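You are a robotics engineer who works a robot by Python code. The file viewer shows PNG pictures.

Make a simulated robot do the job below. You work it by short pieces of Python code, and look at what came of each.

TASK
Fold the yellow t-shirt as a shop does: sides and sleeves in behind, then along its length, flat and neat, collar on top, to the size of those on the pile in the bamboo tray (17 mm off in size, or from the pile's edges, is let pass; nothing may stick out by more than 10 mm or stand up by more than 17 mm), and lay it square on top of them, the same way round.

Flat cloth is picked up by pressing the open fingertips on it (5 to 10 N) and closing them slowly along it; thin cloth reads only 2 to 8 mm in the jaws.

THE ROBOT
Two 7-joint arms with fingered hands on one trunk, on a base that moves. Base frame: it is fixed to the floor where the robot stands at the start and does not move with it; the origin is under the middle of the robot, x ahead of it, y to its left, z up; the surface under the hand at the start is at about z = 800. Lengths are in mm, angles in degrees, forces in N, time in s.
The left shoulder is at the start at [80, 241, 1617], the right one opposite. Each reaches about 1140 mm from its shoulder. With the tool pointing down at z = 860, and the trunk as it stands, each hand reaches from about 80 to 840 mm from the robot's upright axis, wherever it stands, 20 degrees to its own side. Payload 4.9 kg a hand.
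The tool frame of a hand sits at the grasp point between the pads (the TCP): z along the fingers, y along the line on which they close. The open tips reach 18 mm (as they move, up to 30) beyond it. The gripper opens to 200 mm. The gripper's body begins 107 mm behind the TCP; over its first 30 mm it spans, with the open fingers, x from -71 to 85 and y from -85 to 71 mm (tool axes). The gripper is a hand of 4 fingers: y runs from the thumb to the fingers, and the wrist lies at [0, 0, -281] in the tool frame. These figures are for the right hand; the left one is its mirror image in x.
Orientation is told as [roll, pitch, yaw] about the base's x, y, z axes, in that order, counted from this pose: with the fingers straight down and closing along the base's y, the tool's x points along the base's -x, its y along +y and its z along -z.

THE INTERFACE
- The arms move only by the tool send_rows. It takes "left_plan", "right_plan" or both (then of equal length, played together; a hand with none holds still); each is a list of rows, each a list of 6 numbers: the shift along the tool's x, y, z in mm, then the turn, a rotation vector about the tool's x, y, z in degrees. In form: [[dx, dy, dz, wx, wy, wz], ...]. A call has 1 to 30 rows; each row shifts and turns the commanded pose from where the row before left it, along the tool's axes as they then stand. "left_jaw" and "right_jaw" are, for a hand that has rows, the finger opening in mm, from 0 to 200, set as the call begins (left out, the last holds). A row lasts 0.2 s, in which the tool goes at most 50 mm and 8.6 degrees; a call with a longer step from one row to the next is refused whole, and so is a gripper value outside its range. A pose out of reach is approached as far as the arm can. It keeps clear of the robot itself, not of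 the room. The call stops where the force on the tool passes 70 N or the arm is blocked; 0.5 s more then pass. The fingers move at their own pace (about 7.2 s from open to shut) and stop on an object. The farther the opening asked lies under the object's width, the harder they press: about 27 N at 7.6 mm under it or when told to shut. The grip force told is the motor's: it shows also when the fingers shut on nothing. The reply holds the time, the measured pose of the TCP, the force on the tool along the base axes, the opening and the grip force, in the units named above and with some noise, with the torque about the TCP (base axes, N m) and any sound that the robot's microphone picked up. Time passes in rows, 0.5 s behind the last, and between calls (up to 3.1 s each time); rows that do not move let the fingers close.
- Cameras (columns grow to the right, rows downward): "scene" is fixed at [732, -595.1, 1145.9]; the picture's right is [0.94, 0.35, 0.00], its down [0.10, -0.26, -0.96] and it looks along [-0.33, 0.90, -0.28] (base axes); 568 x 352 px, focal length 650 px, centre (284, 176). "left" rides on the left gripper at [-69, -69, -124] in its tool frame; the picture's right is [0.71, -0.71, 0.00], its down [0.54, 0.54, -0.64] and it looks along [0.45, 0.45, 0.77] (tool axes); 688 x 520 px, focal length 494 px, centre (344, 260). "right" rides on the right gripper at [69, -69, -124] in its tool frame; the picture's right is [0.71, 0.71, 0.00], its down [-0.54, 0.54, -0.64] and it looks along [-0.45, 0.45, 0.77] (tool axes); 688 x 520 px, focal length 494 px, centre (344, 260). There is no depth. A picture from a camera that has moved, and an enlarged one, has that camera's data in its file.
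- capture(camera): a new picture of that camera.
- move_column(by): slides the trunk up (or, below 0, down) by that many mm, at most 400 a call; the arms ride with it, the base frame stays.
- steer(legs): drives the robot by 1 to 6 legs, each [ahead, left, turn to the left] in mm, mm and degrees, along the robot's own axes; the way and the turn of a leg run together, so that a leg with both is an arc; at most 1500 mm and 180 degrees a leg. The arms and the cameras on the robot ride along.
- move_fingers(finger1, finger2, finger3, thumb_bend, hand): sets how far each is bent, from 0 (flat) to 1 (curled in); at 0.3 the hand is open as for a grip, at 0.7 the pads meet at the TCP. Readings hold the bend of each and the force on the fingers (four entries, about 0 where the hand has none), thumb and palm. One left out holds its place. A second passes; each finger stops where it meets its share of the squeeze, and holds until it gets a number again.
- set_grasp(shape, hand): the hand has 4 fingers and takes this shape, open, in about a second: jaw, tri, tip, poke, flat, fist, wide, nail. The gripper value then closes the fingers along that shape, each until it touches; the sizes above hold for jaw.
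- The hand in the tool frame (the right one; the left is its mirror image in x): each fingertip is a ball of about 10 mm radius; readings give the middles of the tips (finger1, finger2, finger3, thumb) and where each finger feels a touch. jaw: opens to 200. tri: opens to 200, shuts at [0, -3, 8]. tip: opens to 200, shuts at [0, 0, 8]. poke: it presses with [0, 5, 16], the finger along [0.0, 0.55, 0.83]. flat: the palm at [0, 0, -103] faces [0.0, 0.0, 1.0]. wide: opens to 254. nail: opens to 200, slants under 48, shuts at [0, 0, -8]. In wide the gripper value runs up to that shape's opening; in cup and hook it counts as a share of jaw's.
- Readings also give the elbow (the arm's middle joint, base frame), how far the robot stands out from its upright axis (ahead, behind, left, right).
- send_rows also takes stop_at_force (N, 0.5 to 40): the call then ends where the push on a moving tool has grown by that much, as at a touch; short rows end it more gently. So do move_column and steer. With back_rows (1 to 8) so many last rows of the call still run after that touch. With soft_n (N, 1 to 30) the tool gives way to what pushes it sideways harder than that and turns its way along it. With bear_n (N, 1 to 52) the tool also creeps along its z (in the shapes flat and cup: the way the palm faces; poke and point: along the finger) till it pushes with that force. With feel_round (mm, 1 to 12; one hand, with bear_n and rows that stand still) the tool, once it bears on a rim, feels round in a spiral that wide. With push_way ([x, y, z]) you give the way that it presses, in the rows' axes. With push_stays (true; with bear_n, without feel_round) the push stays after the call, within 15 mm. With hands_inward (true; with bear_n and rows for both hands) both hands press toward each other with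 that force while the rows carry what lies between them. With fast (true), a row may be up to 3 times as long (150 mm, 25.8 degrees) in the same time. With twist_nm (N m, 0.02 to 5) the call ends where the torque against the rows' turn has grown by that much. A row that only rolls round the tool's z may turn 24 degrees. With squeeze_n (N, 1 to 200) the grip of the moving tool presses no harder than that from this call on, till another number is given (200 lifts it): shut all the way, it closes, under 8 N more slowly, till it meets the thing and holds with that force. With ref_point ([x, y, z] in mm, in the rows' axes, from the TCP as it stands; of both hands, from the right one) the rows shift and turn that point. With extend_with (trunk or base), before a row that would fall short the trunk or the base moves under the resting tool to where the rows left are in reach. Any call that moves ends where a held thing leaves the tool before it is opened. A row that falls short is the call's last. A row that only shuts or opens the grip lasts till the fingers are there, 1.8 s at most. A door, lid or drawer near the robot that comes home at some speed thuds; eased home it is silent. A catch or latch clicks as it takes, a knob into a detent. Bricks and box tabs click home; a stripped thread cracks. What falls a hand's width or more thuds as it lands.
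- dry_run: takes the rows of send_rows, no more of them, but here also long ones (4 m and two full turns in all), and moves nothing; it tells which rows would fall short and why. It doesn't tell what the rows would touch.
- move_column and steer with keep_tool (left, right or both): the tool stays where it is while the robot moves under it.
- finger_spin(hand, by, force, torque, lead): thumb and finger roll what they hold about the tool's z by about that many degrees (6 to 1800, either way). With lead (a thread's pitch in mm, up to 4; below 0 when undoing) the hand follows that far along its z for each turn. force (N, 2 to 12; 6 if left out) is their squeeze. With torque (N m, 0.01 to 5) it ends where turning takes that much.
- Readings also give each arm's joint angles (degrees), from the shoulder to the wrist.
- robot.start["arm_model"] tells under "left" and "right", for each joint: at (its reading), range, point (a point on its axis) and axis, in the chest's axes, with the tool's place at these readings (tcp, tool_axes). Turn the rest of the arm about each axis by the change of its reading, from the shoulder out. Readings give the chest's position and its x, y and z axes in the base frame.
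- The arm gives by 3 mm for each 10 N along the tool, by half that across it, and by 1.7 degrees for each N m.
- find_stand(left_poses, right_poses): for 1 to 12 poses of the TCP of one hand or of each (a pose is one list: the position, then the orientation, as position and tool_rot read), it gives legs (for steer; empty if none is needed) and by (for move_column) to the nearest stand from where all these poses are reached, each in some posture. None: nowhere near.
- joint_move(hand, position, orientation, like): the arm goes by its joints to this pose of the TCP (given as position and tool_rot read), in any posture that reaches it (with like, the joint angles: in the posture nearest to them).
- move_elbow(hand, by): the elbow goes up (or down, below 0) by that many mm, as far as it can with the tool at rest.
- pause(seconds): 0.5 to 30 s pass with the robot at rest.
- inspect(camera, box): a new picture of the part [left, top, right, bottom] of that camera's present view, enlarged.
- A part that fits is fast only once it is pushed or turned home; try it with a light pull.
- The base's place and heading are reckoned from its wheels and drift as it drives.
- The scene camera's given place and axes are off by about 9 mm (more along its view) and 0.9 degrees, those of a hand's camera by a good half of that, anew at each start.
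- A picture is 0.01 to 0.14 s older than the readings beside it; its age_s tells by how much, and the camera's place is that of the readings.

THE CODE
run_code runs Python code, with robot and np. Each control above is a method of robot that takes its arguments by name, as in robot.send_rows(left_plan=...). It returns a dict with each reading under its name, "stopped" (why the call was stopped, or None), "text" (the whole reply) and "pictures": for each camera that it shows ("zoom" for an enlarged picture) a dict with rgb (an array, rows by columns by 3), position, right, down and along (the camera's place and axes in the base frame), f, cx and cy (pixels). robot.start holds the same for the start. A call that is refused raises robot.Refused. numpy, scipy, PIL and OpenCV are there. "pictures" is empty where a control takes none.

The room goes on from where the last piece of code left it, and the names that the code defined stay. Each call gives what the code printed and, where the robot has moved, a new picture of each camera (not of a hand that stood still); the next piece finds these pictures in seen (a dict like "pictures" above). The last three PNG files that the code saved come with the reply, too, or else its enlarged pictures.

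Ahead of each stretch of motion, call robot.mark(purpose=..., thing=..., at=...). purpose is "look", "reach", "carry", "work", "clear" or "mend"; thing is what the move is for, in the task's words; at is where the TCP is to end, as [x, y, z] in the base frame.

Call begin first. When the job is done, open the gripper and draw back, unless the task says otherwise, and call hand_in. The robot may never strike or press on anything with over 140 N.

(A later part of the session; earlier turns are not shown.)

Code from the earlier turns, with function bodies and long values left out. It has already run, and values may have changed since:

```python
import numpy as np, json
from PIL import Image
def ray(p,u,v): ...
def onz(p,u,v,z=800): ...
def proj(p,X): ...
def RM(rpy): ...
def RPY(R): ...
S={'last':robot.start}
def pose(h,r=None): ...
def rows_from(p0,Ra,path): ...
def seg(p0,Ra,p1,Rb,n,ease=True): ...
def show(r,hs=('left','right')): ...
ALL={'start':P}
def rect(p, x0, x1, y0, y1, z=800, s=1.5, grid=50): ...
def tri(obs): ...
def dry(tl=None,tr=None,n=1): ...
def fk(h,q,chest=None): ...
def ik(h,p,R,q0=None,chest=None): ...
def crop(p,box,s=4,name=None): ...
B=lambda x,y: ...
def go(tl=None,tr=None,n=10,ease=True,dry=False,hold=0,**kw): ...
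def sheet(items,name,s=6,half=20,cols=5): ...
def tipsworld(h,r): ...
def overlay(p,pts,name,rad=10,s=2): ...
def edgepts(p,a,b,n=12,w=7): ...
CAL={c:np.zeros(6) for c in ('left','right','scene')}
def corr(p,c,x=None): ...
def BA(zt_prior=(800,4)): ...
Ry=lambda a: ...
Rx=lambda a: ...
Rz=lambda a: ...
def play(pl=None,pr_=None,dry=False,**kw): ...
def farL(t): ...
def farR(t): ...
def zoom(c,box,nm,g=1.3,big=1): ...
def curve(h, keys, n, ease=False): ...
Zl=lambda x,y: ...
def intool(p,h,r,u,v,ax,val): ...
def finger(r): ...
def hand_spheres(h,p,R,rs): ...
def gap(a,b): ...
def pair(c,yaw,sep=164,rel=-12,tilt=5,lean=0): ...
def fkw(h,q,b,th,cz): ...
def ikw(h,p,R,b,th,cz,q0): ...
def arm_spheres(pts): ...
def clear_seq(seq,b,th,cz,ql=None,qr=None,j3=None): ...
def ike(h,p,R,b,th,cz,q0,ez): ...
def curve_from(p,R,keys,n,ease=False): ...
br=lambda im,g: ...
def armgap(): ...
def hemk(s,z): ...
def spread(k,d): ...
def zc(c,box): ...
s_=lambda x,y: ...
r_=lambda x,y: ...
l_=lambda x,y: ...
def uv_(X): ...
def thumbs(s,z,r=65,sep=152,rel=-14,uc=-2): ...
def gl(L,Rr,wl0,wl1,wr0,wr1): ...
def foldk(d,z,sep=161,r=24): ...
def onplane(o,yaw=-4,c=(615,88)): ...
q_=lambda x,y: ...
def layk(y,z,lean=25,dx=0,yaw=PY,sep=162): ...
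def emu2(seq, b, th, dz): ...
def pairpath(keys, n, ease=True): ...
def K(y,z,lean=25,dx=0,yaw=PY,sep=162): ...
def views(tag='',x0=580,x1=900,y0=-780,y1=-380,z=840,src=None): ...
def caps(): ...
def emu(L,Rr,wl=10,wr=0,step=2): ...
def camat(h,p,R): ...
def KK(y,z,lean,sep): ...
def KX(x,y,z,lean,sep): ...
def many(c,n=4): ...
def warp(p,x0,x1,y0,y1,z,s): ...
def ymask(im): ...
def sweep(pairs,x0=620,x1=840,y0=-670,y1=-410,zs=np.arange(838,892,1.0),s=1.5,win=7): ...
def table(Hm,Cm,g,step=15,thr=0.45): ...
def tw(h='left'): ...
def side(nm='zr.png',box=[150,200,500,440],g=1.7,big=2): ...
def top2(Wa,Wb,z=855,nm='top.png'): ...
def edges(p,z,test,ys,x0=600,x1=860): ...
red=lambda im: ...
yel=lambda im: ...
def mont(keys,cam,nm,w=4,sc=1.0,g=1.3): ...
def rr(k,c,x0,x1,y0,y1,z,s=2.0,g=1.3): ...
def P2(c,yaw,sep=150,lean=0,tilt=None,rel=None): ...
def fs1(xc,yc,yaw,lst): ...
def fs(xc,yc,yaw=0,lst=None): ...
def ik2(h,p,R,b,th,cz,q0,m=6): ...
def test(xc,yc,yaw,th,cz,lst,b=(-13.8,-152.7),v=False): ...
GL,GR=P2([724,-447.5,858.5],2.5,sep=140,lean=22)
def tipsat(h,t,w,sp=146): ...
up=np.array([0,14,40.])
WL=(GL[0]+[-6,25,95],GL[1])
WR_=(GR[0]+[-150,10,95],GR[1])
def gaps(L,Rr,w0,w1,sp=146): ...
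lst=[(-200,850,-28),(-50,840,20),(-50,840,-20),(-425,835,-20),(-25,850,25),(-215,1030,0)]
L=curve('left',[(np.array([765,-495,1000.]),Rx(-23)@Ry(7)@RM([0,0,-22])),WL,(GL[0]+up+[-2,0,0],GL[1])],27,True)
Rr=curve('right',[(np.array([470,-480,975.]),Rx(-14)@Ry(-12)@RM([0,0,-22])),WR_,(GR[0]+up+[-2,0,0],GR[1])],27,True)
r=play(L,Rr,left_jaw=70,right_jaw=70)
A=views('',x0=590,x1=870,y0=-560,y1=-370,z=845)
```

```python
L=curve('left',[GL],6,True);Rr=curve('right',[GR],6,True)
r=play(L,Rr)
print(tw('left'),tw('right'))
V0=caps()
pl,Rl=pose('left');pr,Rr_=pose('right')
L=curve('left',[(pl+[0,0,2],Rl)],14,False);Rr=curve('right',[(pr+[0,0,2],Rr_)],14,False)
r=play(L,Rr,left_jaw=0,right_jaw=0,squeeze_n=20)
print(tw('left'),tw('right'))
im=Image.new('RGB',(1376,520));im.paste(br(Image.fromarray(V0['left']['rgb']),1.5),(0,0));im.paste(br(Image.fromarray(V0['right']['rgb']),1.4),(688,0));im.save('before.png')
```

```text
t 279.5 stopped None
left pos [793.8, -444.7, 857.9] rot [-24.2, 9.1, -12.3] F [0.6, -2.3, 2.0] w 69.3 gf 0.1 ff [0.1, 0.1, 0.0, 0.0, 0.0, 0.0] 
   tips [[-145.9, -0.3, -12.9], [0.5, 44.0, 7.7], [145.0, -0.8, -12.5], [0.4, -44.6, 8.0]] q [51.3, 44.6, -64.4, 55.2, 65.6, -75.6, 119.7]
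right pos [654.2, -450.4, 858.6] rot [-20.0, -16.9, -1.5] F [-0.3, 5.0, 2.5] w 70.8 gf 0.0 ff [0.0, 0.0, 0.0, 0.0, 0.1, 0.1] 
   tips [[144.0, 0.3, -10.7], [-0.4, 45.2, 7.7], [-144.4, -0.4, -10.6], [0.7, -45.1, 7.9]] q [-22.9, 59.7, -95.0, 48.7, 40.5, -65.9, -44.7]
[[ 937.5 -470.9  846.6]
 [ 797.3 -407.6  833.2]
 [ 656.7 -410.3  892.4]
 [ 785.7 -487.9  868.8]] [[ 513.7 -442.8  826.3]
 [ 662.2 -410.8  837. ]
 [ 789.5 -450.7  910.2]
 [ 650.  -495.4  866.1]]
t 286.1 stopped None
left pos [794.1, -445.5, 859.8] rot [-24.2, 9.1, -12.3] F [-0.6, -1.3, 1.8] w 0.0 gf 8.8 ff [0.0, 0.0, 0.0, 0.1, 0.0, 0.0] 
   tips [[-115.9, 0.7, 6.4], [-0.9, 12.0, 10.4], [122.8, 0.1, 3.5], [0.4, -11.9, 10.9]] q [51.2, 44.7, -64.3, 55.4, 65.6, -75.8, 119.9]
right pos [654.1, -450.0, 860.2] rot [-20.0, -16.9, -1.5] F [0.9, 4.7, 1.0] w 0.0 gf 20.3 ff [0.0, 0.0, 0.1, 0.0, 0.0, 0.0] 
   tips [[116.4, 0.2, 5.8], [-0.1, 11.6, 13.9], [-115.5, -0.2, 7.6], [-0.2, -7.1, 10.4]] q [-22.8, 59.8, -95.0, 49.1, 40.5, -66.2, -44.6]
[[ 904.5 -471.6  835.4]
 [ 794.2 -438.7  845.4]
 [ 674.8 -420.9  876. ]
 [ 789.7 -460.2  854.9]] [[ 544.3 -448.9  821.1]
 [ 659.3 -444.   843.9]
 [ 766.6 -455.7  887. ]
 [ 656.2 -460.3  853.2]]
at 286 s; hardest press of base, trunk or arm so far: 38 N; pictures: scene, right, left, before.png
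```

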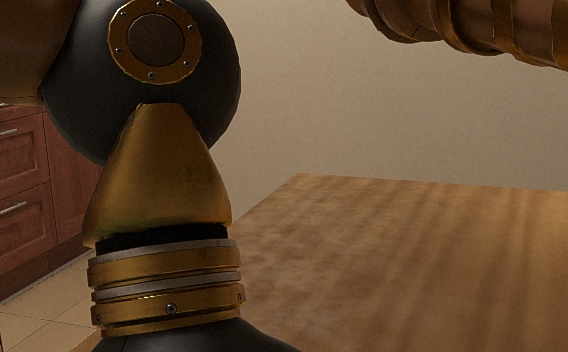

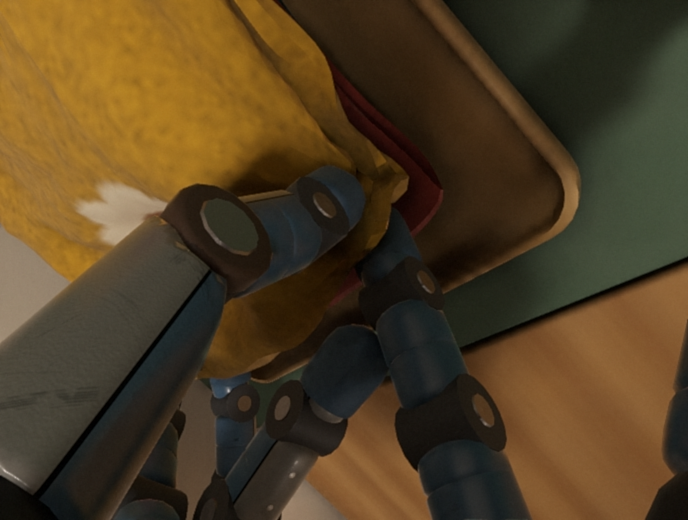

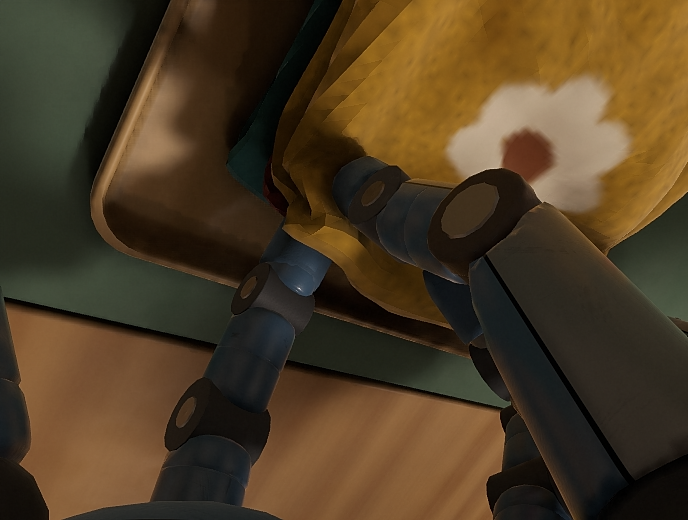

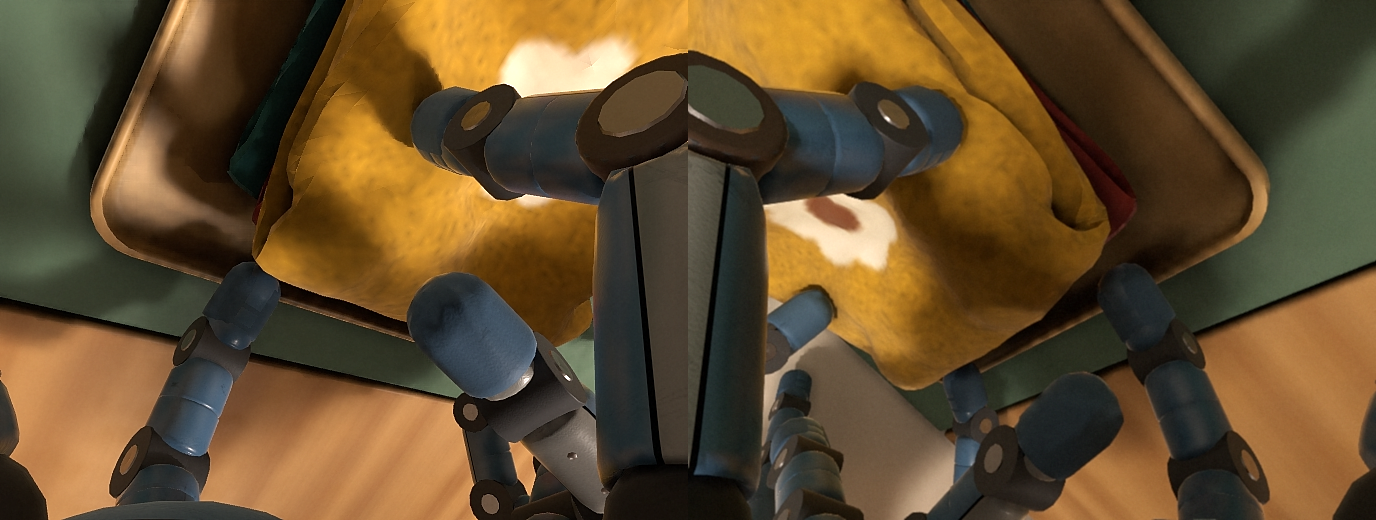

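```python
def pp(keys,n,ease=True,cur=True):
    # keys: [x,y,z,yaw,sep,lean,tilt,rel]
    from scipy.interpolate import PchipInterpolator
    K_=np.array(keys,float);t=np.arange(len(K_));f=PchipInterpolator(t,K_) if len(K_)>2 else (lambda s:K_[0]+(K_[1]-K_[0])*s)
    L=[];Rr=[]
    for i in range(1,n+1):
        s=i/n
        if ease: s=0.4*s+0.6*(3*s*s-2*s**3)
        k=f(s*t[-1]);a,b=pair(k[:3],k[3],sep=k[4],rel=k[7],tilt=k[6],lean=-k[5]);L.append(a);Rr.append(b)
    S['k']=list(K_[-1]);return L,Rr
robot.mark(purpose='mend',thing='folded yellow t-shirt: carry it to the wooden table',at=[560,30,850])
r=play(*pp([[724,-447.5,860,2.5,140,22,14,-10],[724,-458,915,2.5,142,22,14,-10]],6))
print(tw('left'),tw('right'))
```

```text
t 288.0 stopped None
left pos [795.2, -454.5, 915.2] rot [-24.2, 9.0, -12.3] F [-1.4, -2.4, 0.1] w 0.0 gf 8.4 ff [0.0, 0.0, 0.0, 0.0, 0.0, 0.0] 
   tips [[-115.9, 0.7, 6.4], [-0.9, 12.0, 10.4], [125.7, -0.2, 3.3], [0.4, -11.9, 10.9]] q [53.3, 46.3, -64.7, 62.8, 65.7, -80.4, 125.4]
right pos [653.0, -460.9, 914.3] rot [-20.2, -16.3, -2.0] F [1.5, 3.4, 2.3] w 0.0 gf 19.9 ff [0.0, 0.0, 0.0, 0.0, 0.0, 0.1] 
   tips [[116.4, 0.2, 5.8], [-0.1, 11.6, 13.9], [-115.5, -0.2, 7.6], [-0.2, -7.1, 10.4]] q [-18.2, 63.3, -95.3, 57.9, 41.9, -72.4, -44.0]
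[[ 905.7 -480.6  891. ]
 [ 795.3 -447.7  900.8]
 [ 673.1 -429.5  932. ]
 [ 790.8 -469.2  910.3]] [[ 542.8 -458.9  876.3]
 [ 658.1 -455.   898. ]
 [ 765.7 -467.6  939.9]
 [ 654.9 -471.2  907.3]]
at 288 s; hardest press of base, trunk or arm so far: 38 N; pictures: scene, right, left
```

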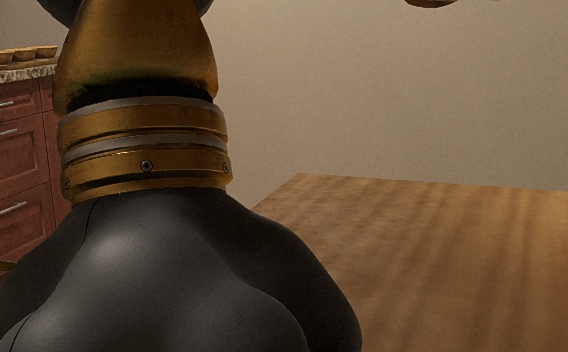

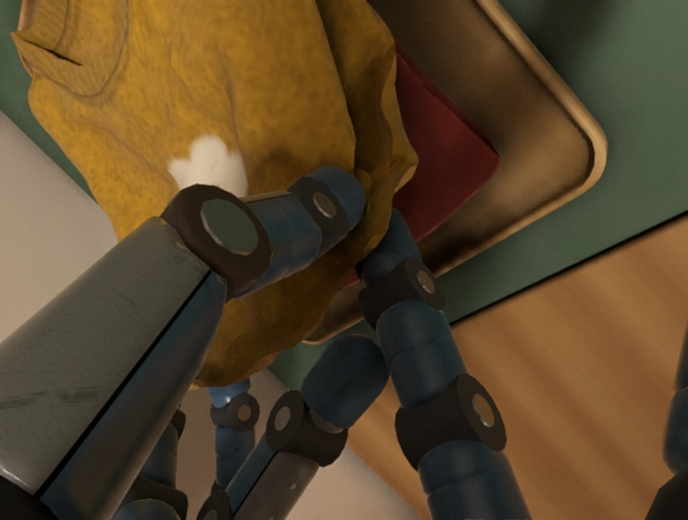

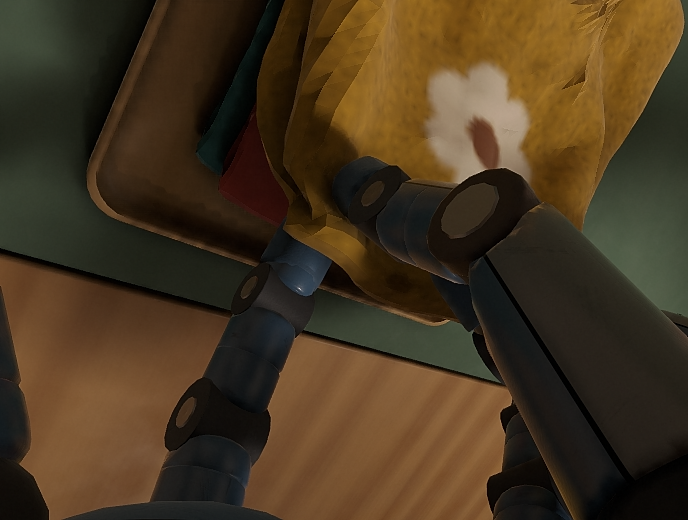

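```python
r=play(*pp([S['k'],[726,-515,1005,2.5,142,20,14,-10],[728,-575,1062,2.5,142,16,14,-10],[722,-580,1100,1,142,12,14,-10]],17))
print(tw('left'),tw('right'))
V0=caps();A=views('',z=835,src=V0);ALL['lift2']=V0
```

```text
t 291.9 stopped None
left pos [793.9, -578.1, 1100.4] rot [-14.5, 11.3, -11.7] F [-1.0, -2.1, 1.5] w 0.0 gf 8.9 ff [0.0, 0.0, 0.1, 0.0, 0.0, 0.0] 
   tips [[-115.9, 0.7, 6.4], [-1.4, 13.4, 10.8], [122.8, -0.5, 4.0], [0.6, -11.5, 10.8]] q [35.6, 64.5, -60.7, 56.5, 70.4, -93.5, 141.1]
right pos [650.5, -581.8, 1100.9] rot [-9.9, -15.8, -6.0] F [-1.1, 1.5, 0.7] w 0.0 gf 20.0 ff [0.0, 0.0, 0.0, 0.0, 0.0, 0.0] 
   tips [[116.4, 0.2, 5.8], [-0.1, 11.6, 13.9], [-115.5, -0.2, 7.6], [-0.2, -7.1, 10.4]] q [-0.6, 73.4, -86.2, 73.2, 55.9, -80.5, -55.8]
[[ 903.8 -601.8 1071.4]
 [ 794.7 -567.8 1086.6]
 [ 675.  -555.  1120.8]
 [ 789.1 -591.2 1093.1]] [[ 540.6 -571.1 1063.7]
 [ 655.8 -573.3 1085.8]
 [ 762.9 -595.1 1125.2]
 [ 652.2 -590.8 1092.3]]
at 292 s; hardest press of base, trunk or arm so far: 38 N; pictures: scene, right, left, top.png
```

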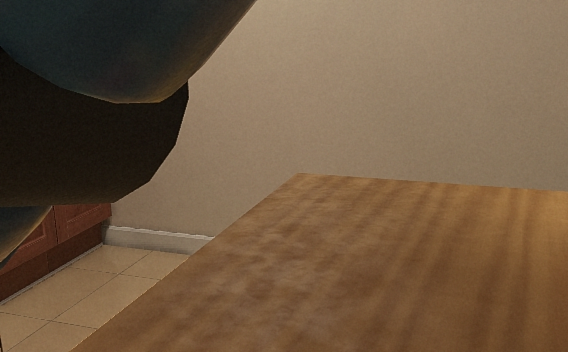

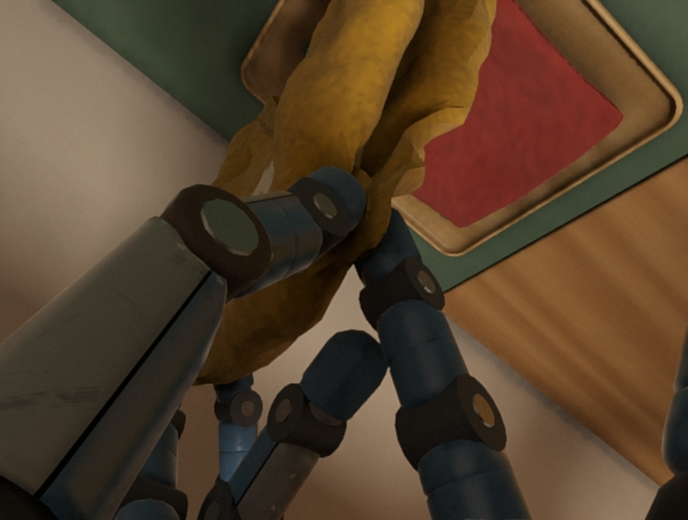

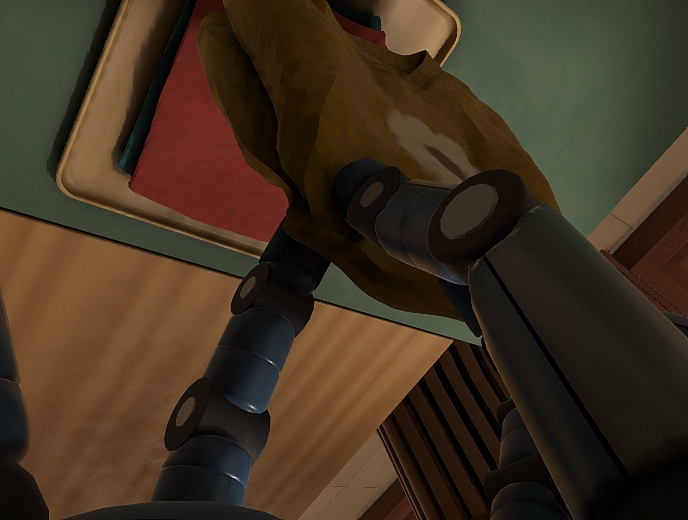

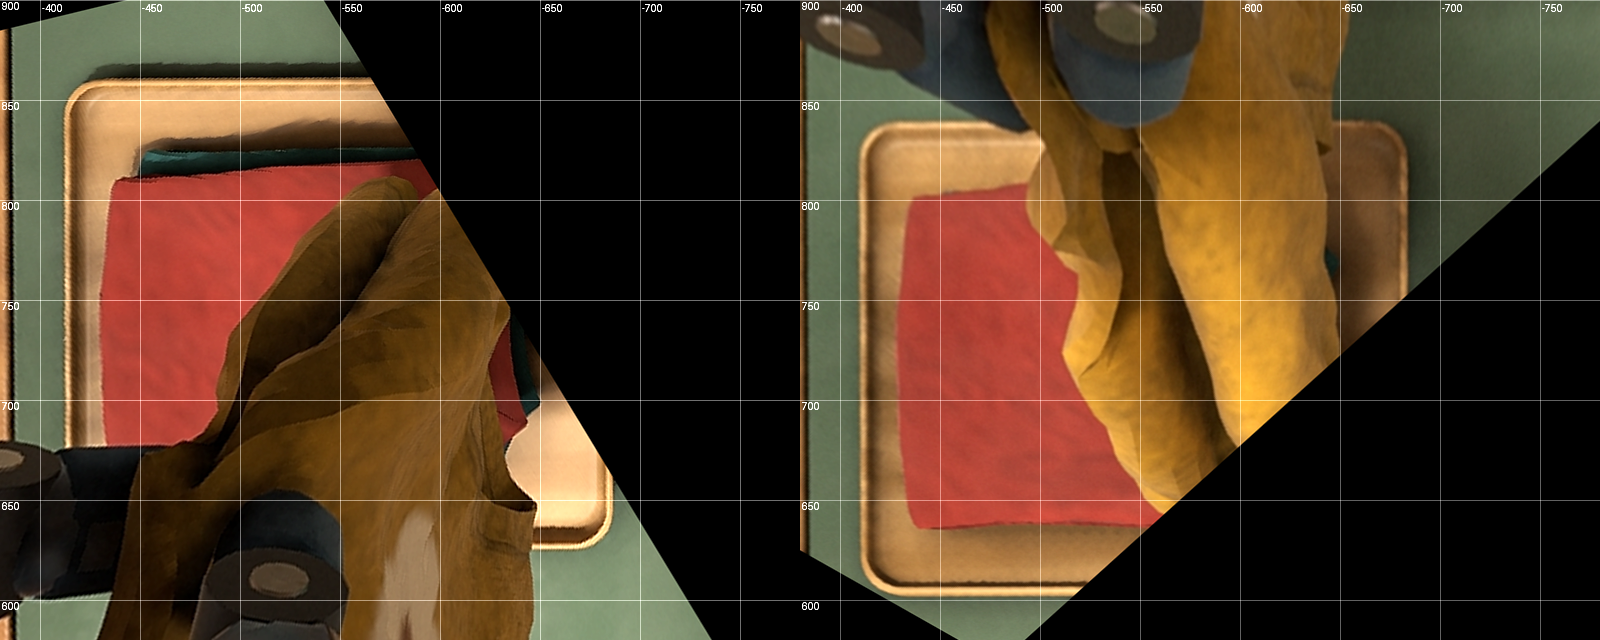

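```python
L,Rr=pp([S['k'],[640,-505,1100,-22,142,8,14,-10],[545,-404,1085,-46,142,4,14,-10]],20)
r=play(L,Rr)
if r:
    ALL['lift3']=caps()
    b=np.array(r['robot x, y, heading']);th=np.radians(-b[2]);d=(Rz(-b[2])@np.array([-8-b[0],0-b[1],0]))[:2]
    V_=np.array([[np.sin(th),-(1-np.cos(th))],[1-np.cos(th),np.sin(th)]])/th;leg=np.linalg.solve(V_,d);print(b,leg,r['stands out'],r['left_elbow'],r['right_elbow'])
    for s in np.linspace(0.2,1,5):
        t_=th*s;Vs=np.array([[np.sin(t_),-(1-np.cos(t_))],[1-np.cos(t_),np.sin(t_)]])/th;print(np.round(b[:2]+(Rz(b[2])@np.r_[Vs@leg,0])[:2]))
```

```text
t 297.6 stopped None
left pos [592.0, -455.5, 1083.9] rot [-6.8, 12.9, -57.4] F [0.2, -0.5, 0.7] w 0.0 gf 8.9 ff [0.1, 0.0, 0.0, 0.0, 0.1, 0.1] 
   tips [[-115.9, 0.7, 6.4], [2.7, 13.3, 11.8], [122.8, -0.5, 4.0], [0.1, -10.3, 10.5]] q [51.2, 68.0, -89.4, 98.0, 81.3, -99.4, 129.0]
right pos [495.7, -351.4, 1084.9] rot [-1.8, -14.2, -55.1] F [0.6, 3.2, 1.8] w 0.0 gf 19.4 ff [0.0, 0.1, 0.0, 0.0, 0.0, 0.0] 
   tips [[116.4, 0.2, 5.8], [1.0, 12.4, 14.3], [-115.5, -0.2, 7.6], [-0.2, -7.1, 10.4]] q [-7.3, 64.2, -86.3, 99.3, 51.6, -103.9, 18.9]
[ -13.7 -152.4  -48.3] [-58.87776533 145.66868389] [760.0, 300.0, 630.0, 330.0] [638.0, -70.0, 1350.0] [196.0, -605.0, 1325.0]
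[  -2. -123.]
[  4. -92.]
[  5. -61.]
[  1. -30.]
[-8. -0.]
at 298 s; hardest press of base, trunk or arm so far: 48 N; pictures: scene, right, left
```

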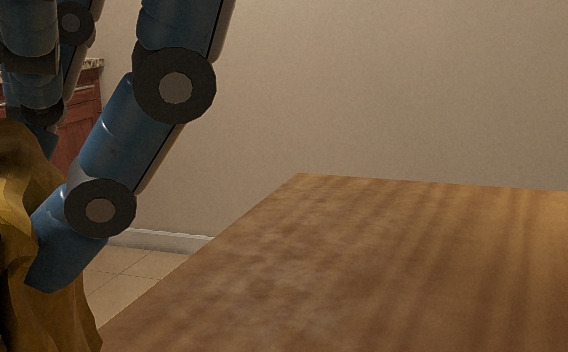

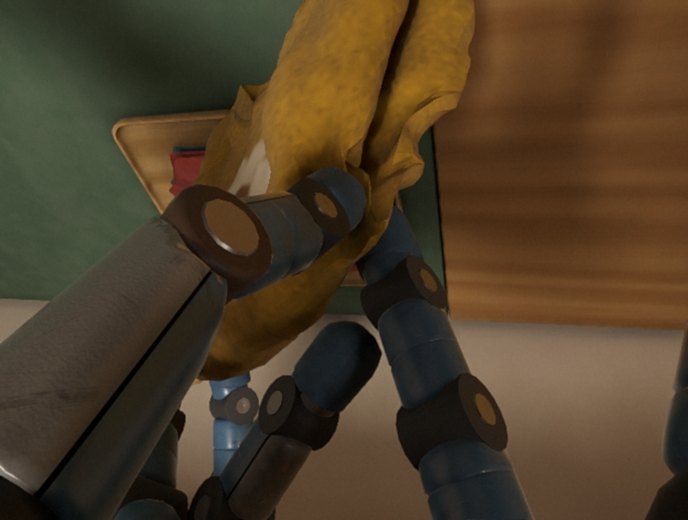

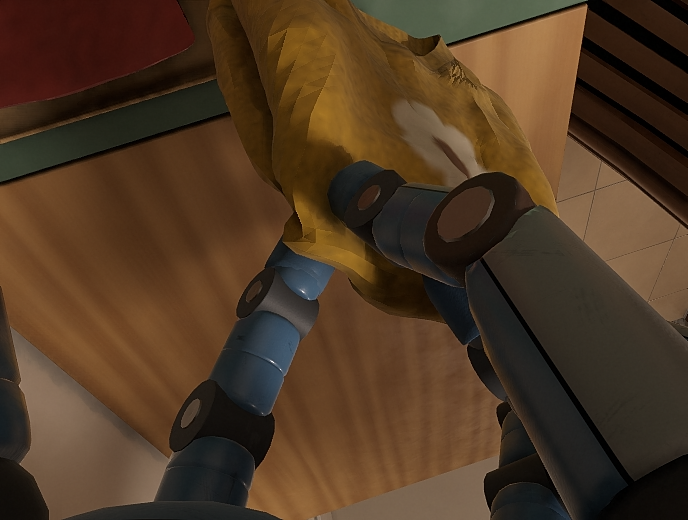

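```python
print(r['text'])
b=r['robot x, y, heading'];cz=r['chest position'][2]
def realgap():
    r=S['last'];b=r['robot x, y, heading'];cz=r['chest position'][2]
    P_={h:fkw(h,r[h+'_joint angles'],b[:2],b[2],cz) for h in ['left','right']}
    rs=lambda h:[np.hypot(*t[:2]) for t in r[h+'_fingertips']]
    HL=hand_spheres('left',*pose('left'),rs('left'));HR=hand_spheres('right',*pose('right'),rs('right'))
    aL=arm_spheres(P_['left'][2]);aR=arm_spheres(P_['right'][2])
    print('Larm',round(gap(aL,np.r_[HR,aR])),'Rarm',round(gap(aR,HL)),'hands',round(gap(HL,HR)),'fk err',[round(np.linalg.norm(P_[h][0]-pose(h)[0])) for h in P_]);return P_
P_=realgap();print(np.round(P_['left'][2]),np.round(P_['right'][2]))
```

```text
t: 297.6
left_position: [592.0, -455.5, 1083.9]
left_tool_rot: [-6.8, 12.9, -57.4]
left_contact_force: [0.2, -0.5, 0.7]
left_ft_torque: [0.17, 0.05, 0.04]
left_grip_width: 0.0
left_gripper_force: 8.9
left_shape: tip
left_bend: [0.26, 0.67, 0.2, 0.7]
left_finger forces: [0.1, 0.0, 0.0, 0.0, 0.1, 0.1]
left_fingertips: [[-115.9, 0.7, 6.4], [2.7, 13.3, 11.8], [122.8, -0.5, 4.0], [0.1, -10.3, 10.5]]
left_joint angles: [51.2, 68.0, -89.4, 98.0, 81.3, -99.4, 129.0]
left_elbow: [638.0, -70.0, 1350.0]
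right_position: [495.7, -351.4, 1084.9]
right_tool_rot: [-1.8, -14.2, -55.1]
right_contact_force: [0.6, 3.2, 1.8]
right_ft_torque: [-0.58, 0.13, -0.04]
right_grip_width: 0.0
right_gripper_force: 19.4
right_shape: tip
right_bend: [0.26, 0.65, 0.26, 0.7]
right_finger forces: [0.0, 0.1, 0.0, 0.0, 0.0, 0.0]
right_fingertips: [[116.4, 0.2, 5.8], [1.0, 12.4, 14.3], [-115.5, -0.2, 7.6], [-0.2, -7.1, 10.4]]
right_joint angles: [-7.3, 64.2, -86.3, 99.3, 51.6, -103.9, 18.9]
right_elbow: [196.0, -605.0, 1325.0]
left joints allow a turn about the tool's z of: [300.0, -40.0]
right joints allow a turn about the tool's z of: [160.0, -200.0]
the left upper arm leant on something, up to 48 N
trunk travel left (down, up): [-535.0, 305.0]
robot x, y, heading: [-13.7, -152.4, -48.3]
stands out: [760.0, 300.0, 630.0, 330.0]
chest position: [-3.6, -158.5, 1517.0]
chest axes: [[0.6676, -0.7445, -0.0061], [0.7445, 0.6676, -0.001], [0.0048, -0.0039, 1.0]]
hardest press of base, trunk or arm so far: 48 N
Larm 100 Rarm 188 hands 4 fk err [10, 9]
[[ 219.  -51. 1628.]
 [ 219.  -52. 1517.]
 [ 344.  -45. 1467.]
 [ 636.  -72. 1351.]
 [ 664. -208. 1345.]
 [ 643. -487. 1363.]
 [ 628. -479. 1295.]] [[-141. -372. 1628.]
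 [-141. -372. 1517.]
 [ -49. -452. 1460.]
 [ 192. -606. 1327.]
 [ 298. -517. 1326.]
 [ 454. -287. 1362.]
 [ 462. -303. 1294.]]
at 298 s; hardest press of base, trunk or arm so far: 48 N; pictures: none, as the robot has not moved
```

```python
r=robot.move_elbow(hand='left',by=-130);show(r,('left',));print(r['left_elbow'],[l for l in r['text'].split('\n') if 'leant' in l])
P_=realgap()
L,Rr=pp([S['k'],[525,-345,1048,-46,142,4,14,-10]],8)
r=play(L,Rr);print(r['left_elbow'],r['right_elbow'],[l for l in r['text'].split('\n') if 'leant' in l])
P_=realgap();print(np.round(P_['left'][2][[3,5]]),np.round(P_['right'][2][[3,5]]),r['stands out'])
```

```text
t 299.2 stopped None
left pos [593.2, -455.1, 1084.7] rot [-6.8, 12.8, -57.3] F [-1.2, -0.8, 1.4] w 0.0 gf 8.8 ff [0.1, 0.0, 0.0, 0.1, 0.0, 0.0] 
   tips [[-115.9, 0.7, 6.4], [2.7, 13.3, 11.8], [122.8, -0.5, 4.0], [0.1, -10.3, 10.5]] q [48.6, 53.6, -74.2, 97.7, 67.3, -114.5, 124.5]
[589.0, -88.0, 1261.0] ['the left upper arm leant on something, up to 24 N']
Larm 75 Rarm 187 hands 4 fk err [10, 9]
t 301.7 stopped None
left pos [574.6, -395.4, 1048.0] rot [-6.4, 13.2, -57.2] F [-0.1, -0.8, 1.1] w 0.0 gf 8.9 ff [0.1, 0.1, 0.0, 0.1, 0.0, 0.1] 
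   tips [[-115.9, 0.7, 6.4], [2.7, 14.2, 12.3], [122.8, -0.5, 4.0], [0.1, -10.3, 10.5]] q [59.4, 60.2, -90.8, 105.2, 73.8, -103.4, 128.3]
right pos [476.1, -294.5, 1048.0] rot [-1.5, -14.8, -55.6] F [-0.8, 3.1, 1.8] w 0.0 gf 20.4 ff [0.0, 0.0, 0.1, 0.0, 0.0, 0.1] 
   tips [[116.4, 0.2, 5.8], [1.0, 12.4, 14.3], [-115.5, -0.2, 7.6], [-0.2, -7.1, 10.4]] q [-11.7, 61.0, -88.5, 99.0, 48.3, -103.3, 24.5]
[610.0, -16.0, 1295.0] [203.0, -572.1, 1301.0] []
Larm 99 Rarm 183 hands 4 fk err [9, 8]
[[ 608.  -18. 1295.]
 [ 626. -432. 1326.]] [[ 199. -573. 1303.]
 [ 433. -232. 1323.]] [700.0, 300.0, 650.0, 330.0]
at 302 s; hardest press of base, trunk or arm so far: 48 N; pictures: scene, right, left
```

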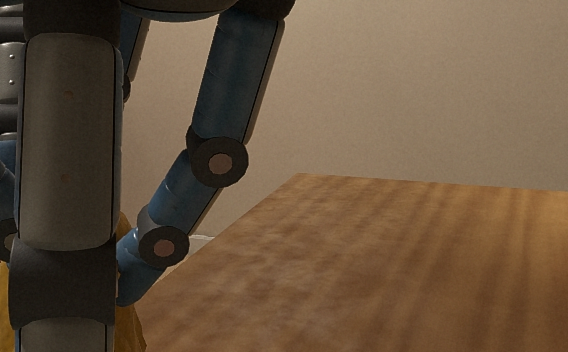

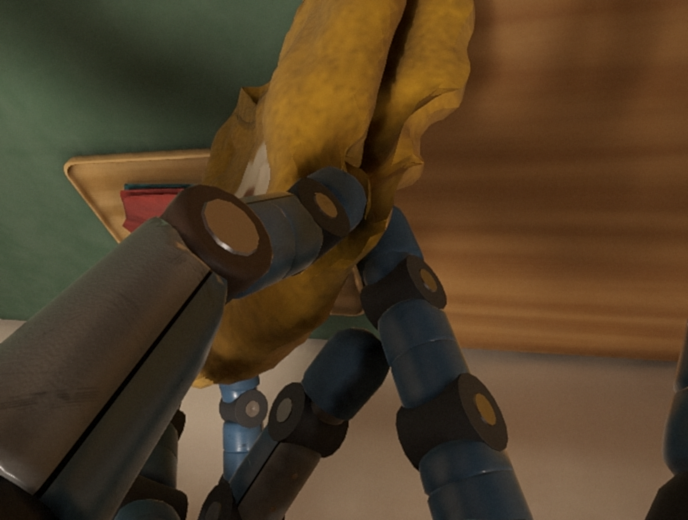

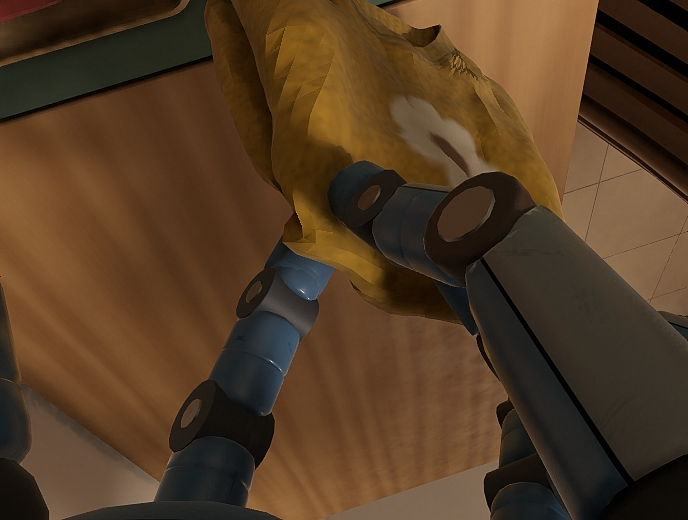

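```python
def leant(r): return [l for l in r['text'].split('\n') if 'leant' in l or 'bump' in l or 'struck' in l]
r=robot.steer(legs=[[-62.0,143.0,48.3]]);show(r);print(r['robot x, y, heading'],r['left_elbow'],r['right_elbow'],leant(r),r['chest position'])
```

```text
t 305.1 stopped None
left pos [562.4, 277.4, 1048.1] rot [-6.4, 13.2, -8.8] F [0.8, 0.0, 1.5] w 0.0 gf 9.1 ff [0.0, 0.0, 0.0, 0.1, 0.0, 0.1] 
   tips [[-115.9, 0.7, 6.4], [-1.4, 12.9, 12.2], [122.8, -0.5, 4.0], [0.0, -10.5, 9.9]] q [59.3, 60.2, -90.8, 105.2, 73.9, -103.5, 128.3]
right pos [421.1, 271.0, 1048.2] rot [-1.4, -14.7, -7.3] F [-2.3, 2.8, -0.3] w 0.0 gf 20.3 ff [0.0, 0.0, 0.0, 0.0, 0.1, 0.1] 
   tips [[116.4, 0.2, 5.8], [-0.1, 11.5, 13.8], [-115.5, -0.2, 7.6], [-0.2, -7.1, 10.4]] q [-11.7, 60.9, -88.5, 99.1, 48.3, -103.4, 24.6]
[-8.4, 2.1, 0.3] [303.0, 557.0, 1294.0] [447.0, -117.0, 1301.0] [] [-1.3, 4.6, 1516.8]
at 305 s; hardest press of base, trunk or arm so far: 48 N; pictures: scene, right, left
```

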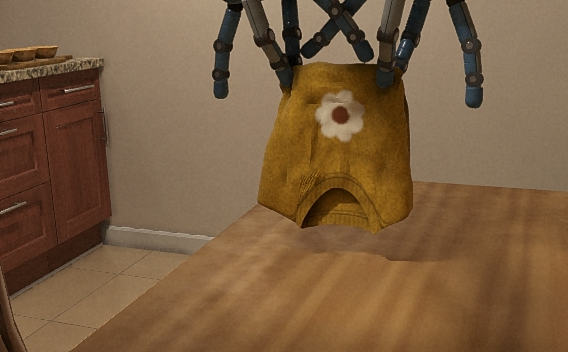

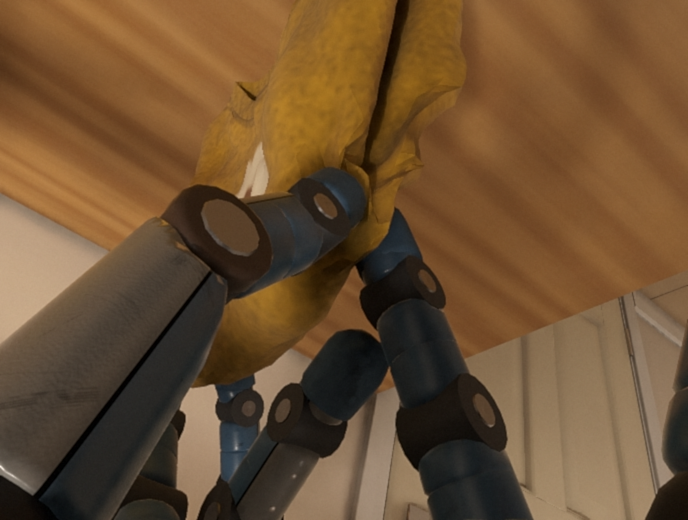

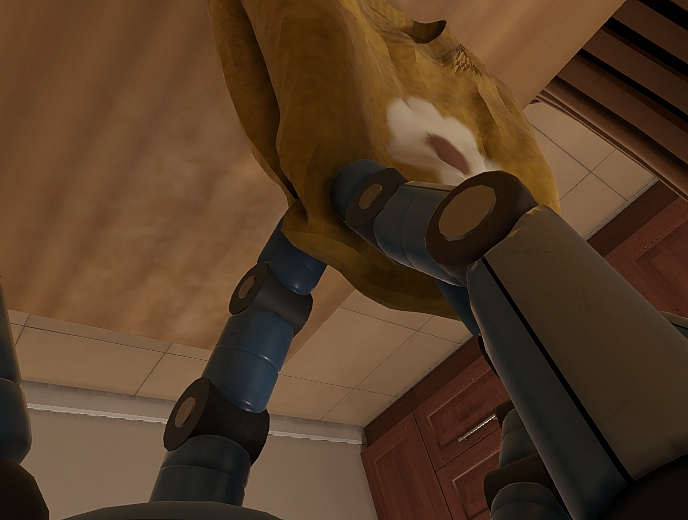

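```python
print(CAL.keys())
A={c:(corr(seen[c],c) if c in CAL else seen[c]) for c in ['left','right','scene']}
print('near tip',tri([(A['scene'],300,227),(A['left'],444,21)]),'far tip',tri([(A['scene'],376,233),(A['right'],237,83)]))
zs=zoom('scene',[220,30,450,260],'zs.png',1.4,big=2)
print(np.round(onz(A['scene'],258,204,850)),np.round(onz(A['scene'],412,208,850)))
```

```text
dict_keys(['left', 'right', 'scene'])
near tip (array([455.6, 214.8, 838.1]), [0.6, 0.6]) far tip (array([560.3, 217.8, 839.4]), [1.7, 1.7])
[373. 260. 850.] [594. 311. 850.]
at 307 s; hardest press of base, trunk or arm so far: 48 N; pictures: zs.png
```

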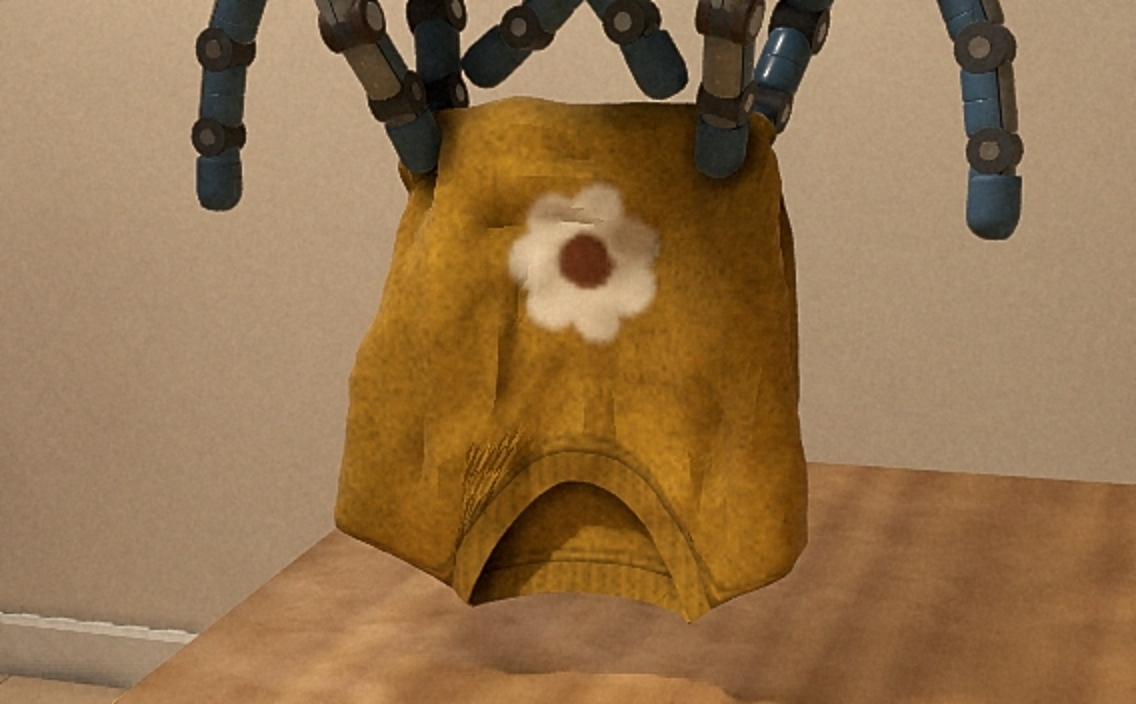

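```python
k0=[491.7,274.2,1048,2.5,142,4,14,-10]
L,Rr=pp([k0,[540,315,1026,2.5,142,-14,14,-10]],9)
r=play(L,Rr);print(leant(r),r['left_elbow'])
V0={c:robot.capture(camera=c)['pictures'][c] for c in ['left','right','scene']}
keys=[(248,1018,-16),(180,1000,-19),(128,972,-22),(92,942,-24),(66,915,-26),(48,892,-28),(37,876,-28),(32,866,-28)]
LL=[];RR=[]
for y,z,ln in keys:
    a,b=pair([540+(315-y)*0.04,y,z],2.5,sep=142,rel=-10,tilt=14,lean=-ln);LL.append(a);RR.append(b)
play(LL,RR,dry=True)
zs=zoom('scene',[220,30,500,290],'zs.png',1.4,big=1.5)
```

```text
t 309.0 stopped None
left pos [610.9, 319.6, 1025.7] rot [11.6, 15.6, -4.2] F [-0.3, -0.5, 0.1] w 0.0 gf 8.9 ff [0.1, 0.0, 0.0, 0.1, 0.0, 0.1] 
   tips [[-115.9, 0.7, 6.4], [-1.1, 14.2, 11.6], [122.8, -0.5, 4.0], [-0.4, -9.2, 9.8]] q [48.9, 70.7, -99.7, 94.8, 71.9, -101.6, 132.9]
right pos [468.9, 312.7, 1026.0] rot [16.6, -11.0, -10.9] F [-2.9, -0.7, -0.1] w 0.0 gf 19.7 ff [0.1, 0.0, 0.0, 0.1, 0.1, 0.1] 
   tips [[116.4, 0.2, 5.8], [0.3, 12.7, 13.5], [-115.5, -0.2, 7.6], [-0.2, -7.1, 10.4]] q [-3.7, 56.2, -88.5, 99.3, 40.4, -84.7, 20.0]
[] [376.0, 534.0, 1363.0]
every row is in reach
left fingertips at the last pose, as now bent (base frame): [[731.0, 39.0, 826.0], [621.0, 54.0, 861.0], [503.0, 37.0, 898.0], [618.0, 31.0, 852.0]]
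right fingertips at the last pose, as now bent (base frame): [[370.0, 57.0, 847.0], [485.0, 45.0, 861.0], [595.0, 6.0, 876.0], [482.0, 27.0, 855.0]]
at 310 s; hardest press of base, trunk or arm so far: 48 N; pictures: scene, right, left, zs.png
```

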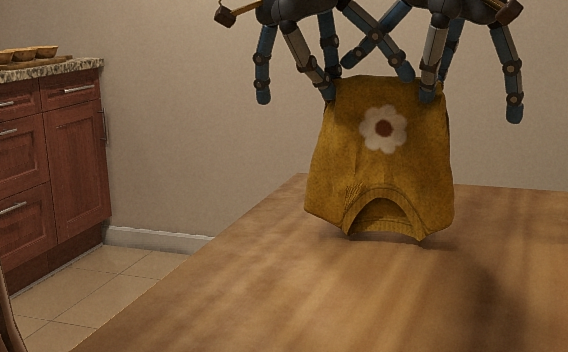

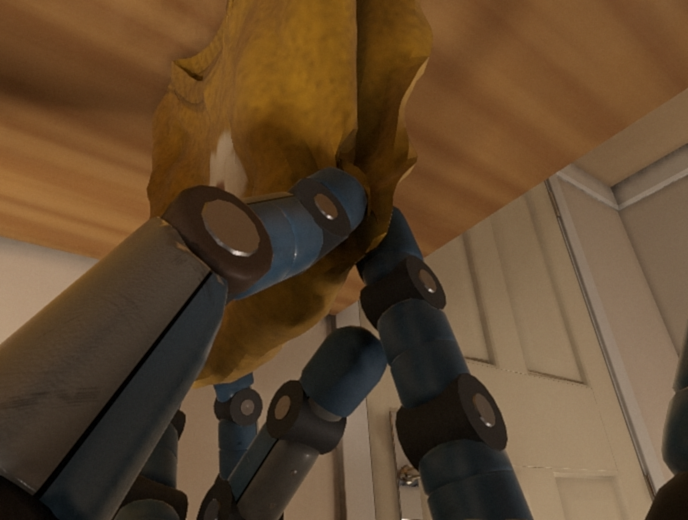

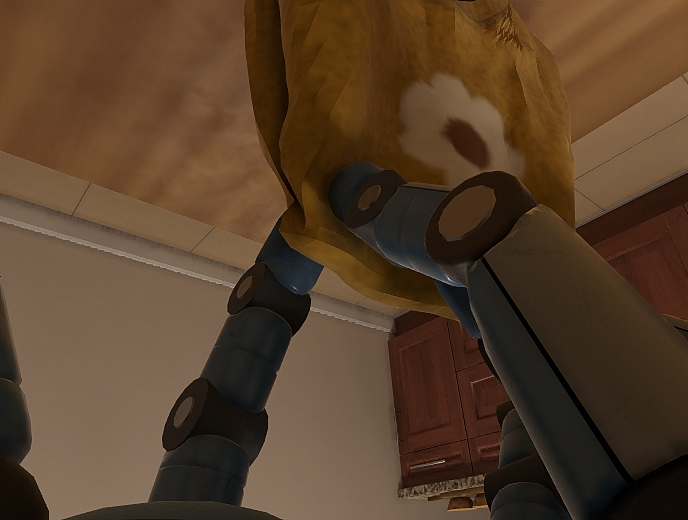

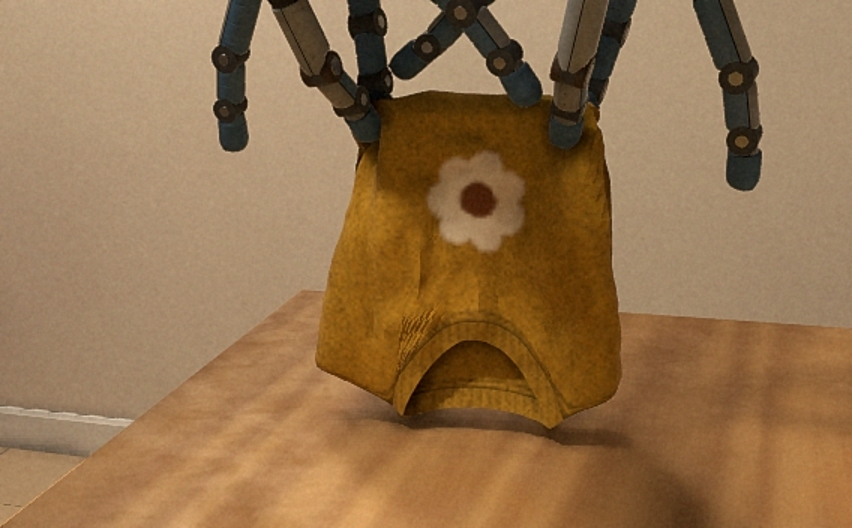

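```python
r=play(LL[:4],RR[:4],fast=True);print(leant(r),r['left_elbow'])
zs=zoom('scene',[260,90,568,340],'zs.png',1.5,big=1.5)
```

```text
t 311.6 stopped None
left pos [620.1, 93.5, 941.6] rot [22.5, 16.9, -1.0] F [-1.0, 0.8, 1.0] w 0.0 gf 8.9 ff [0.1, 0.0, 0.0, 0.0, 0.0, 0.0] 
   tips [[-115.9, 0.1, 7.2], [-2.7, 14.6, 11.0], [122.8, -0.5, 4.0], [0.3, -9.2, 10.5]] q [15.2, 66.6, -102.0, 72.4, 73.2, -100.0, 148.0]
right pos [478.6, 87.1, 942.8] rot [25.9, -8.2, -12.5] F [-1.7, 1.0, 3.2] w 0.0 gf 19.8 ff [0.0, 0.1, 0.1, 0.0, 0.1, 0.1] 
   tips [[116.4, 0.2, 5.8], [0.3, 12.7, 13.5], [-115.5, -0.2, 7.6], [-0.2, -7.1, 10.4]] q [34.4, 62.9, -120.2, 118.2, 33.7, -58.0, 22.2]
[] [474.0, 313.0, 1331.0]
at 312 s; hardest press of base, trunk or arm so far: 48 N; pictures: scene, right, left, zs.png
```

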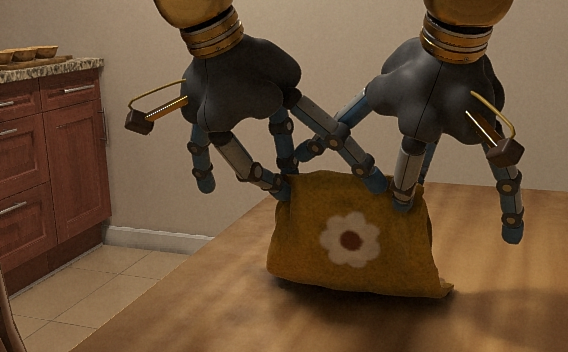

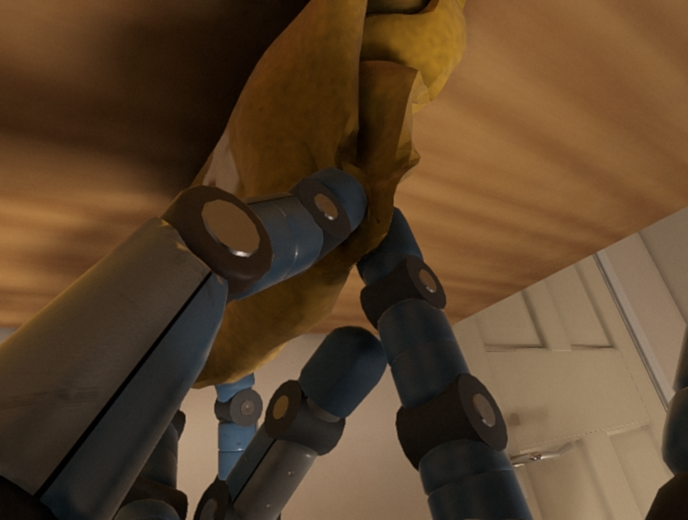

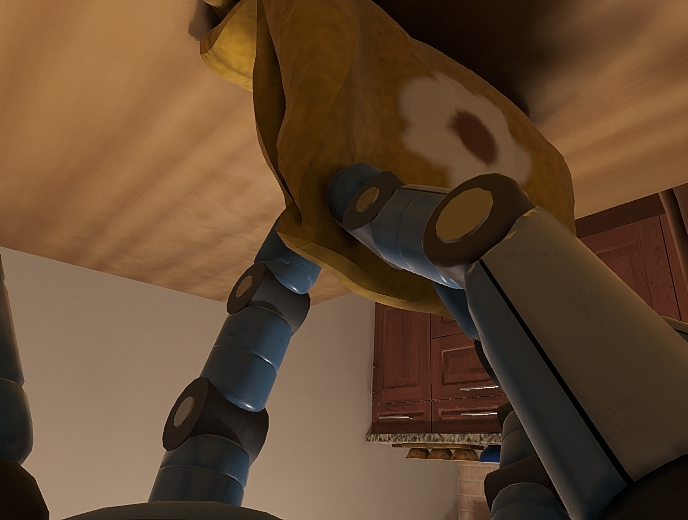

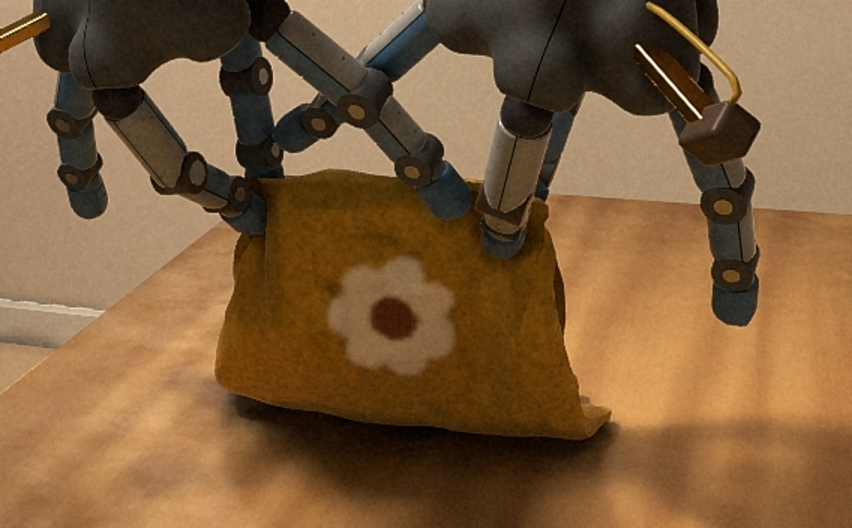

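```python
k0=[549,90.5,942,2.5,142,-24,14,-10]
L,Rr=pp([k0,[551,42,900,2.5,142,-27,14,-10],[553,-8,864,2.5,142,-28,14,-10]],11)
r=play(L,Rr);print(leant(r),r['left_elbow']);print(tw('left'),tw('right'))
zs=zoom('scene',[260,120,568,352],'zs.png',1.5,big=1.5)
```

```text
t 315.1 stopped None
left pos [623.0, -3.1, 863.6] rot [26.3, 16.8, 0.0] F [-1.3, 0.2, 1.2] w 0.0 gf 9.6 ff [0.0, 0.0, 0.0, 0.0, 0.0, 0.0] 
   tips [[-115.9, 0.1, 7.2], [-1.5, 14.9, 12.5], [123.5, -0.1, 3.1], [0.3, -9.2, 10.5]] q [-7.1, 61.5, -98.6, 43.6, 73.0, -94.7, 142.6]
right pos [482.4, -9.8, 863.4] rot [30.4, -7.6, -12.7] F [-2.0, 2.2, 0.7] w 0.0 gf 20.6 ff [0.0, 0.0, 0.0, 0.0, 0.0, 0.1] 
   tips [[116.4, 0.2, 5.8], [0.3, 12.7, 13.5], [-115.5, -0.2, 7.6], [-0.2, -7.1, 10.4]] q [48.8, 62.9, -132.6, 113.1, 28.5, -39.5, 15.3]
[] [453.0, 156.0, 1298.0]
[[ 7.321e+02  2.000e-01  8.240e+02]
 [ 6.231e+02  1.580e+01  8.588e+02]
 [ 5.040e+02 -1.800e+00  8.966e+02]
 [ 6.188e+02 -6.700e+00  8.508e+02]] [[371.2  18.5 843.1]
 [486.7   7.5 858.2]
 [595.8 -31.6 872.1]
 [484.  -11.  851. ]]
at 315 s; hardest press of base, trunk or arm so far: 48 N; pictures: scene, right, left, zs.png
```

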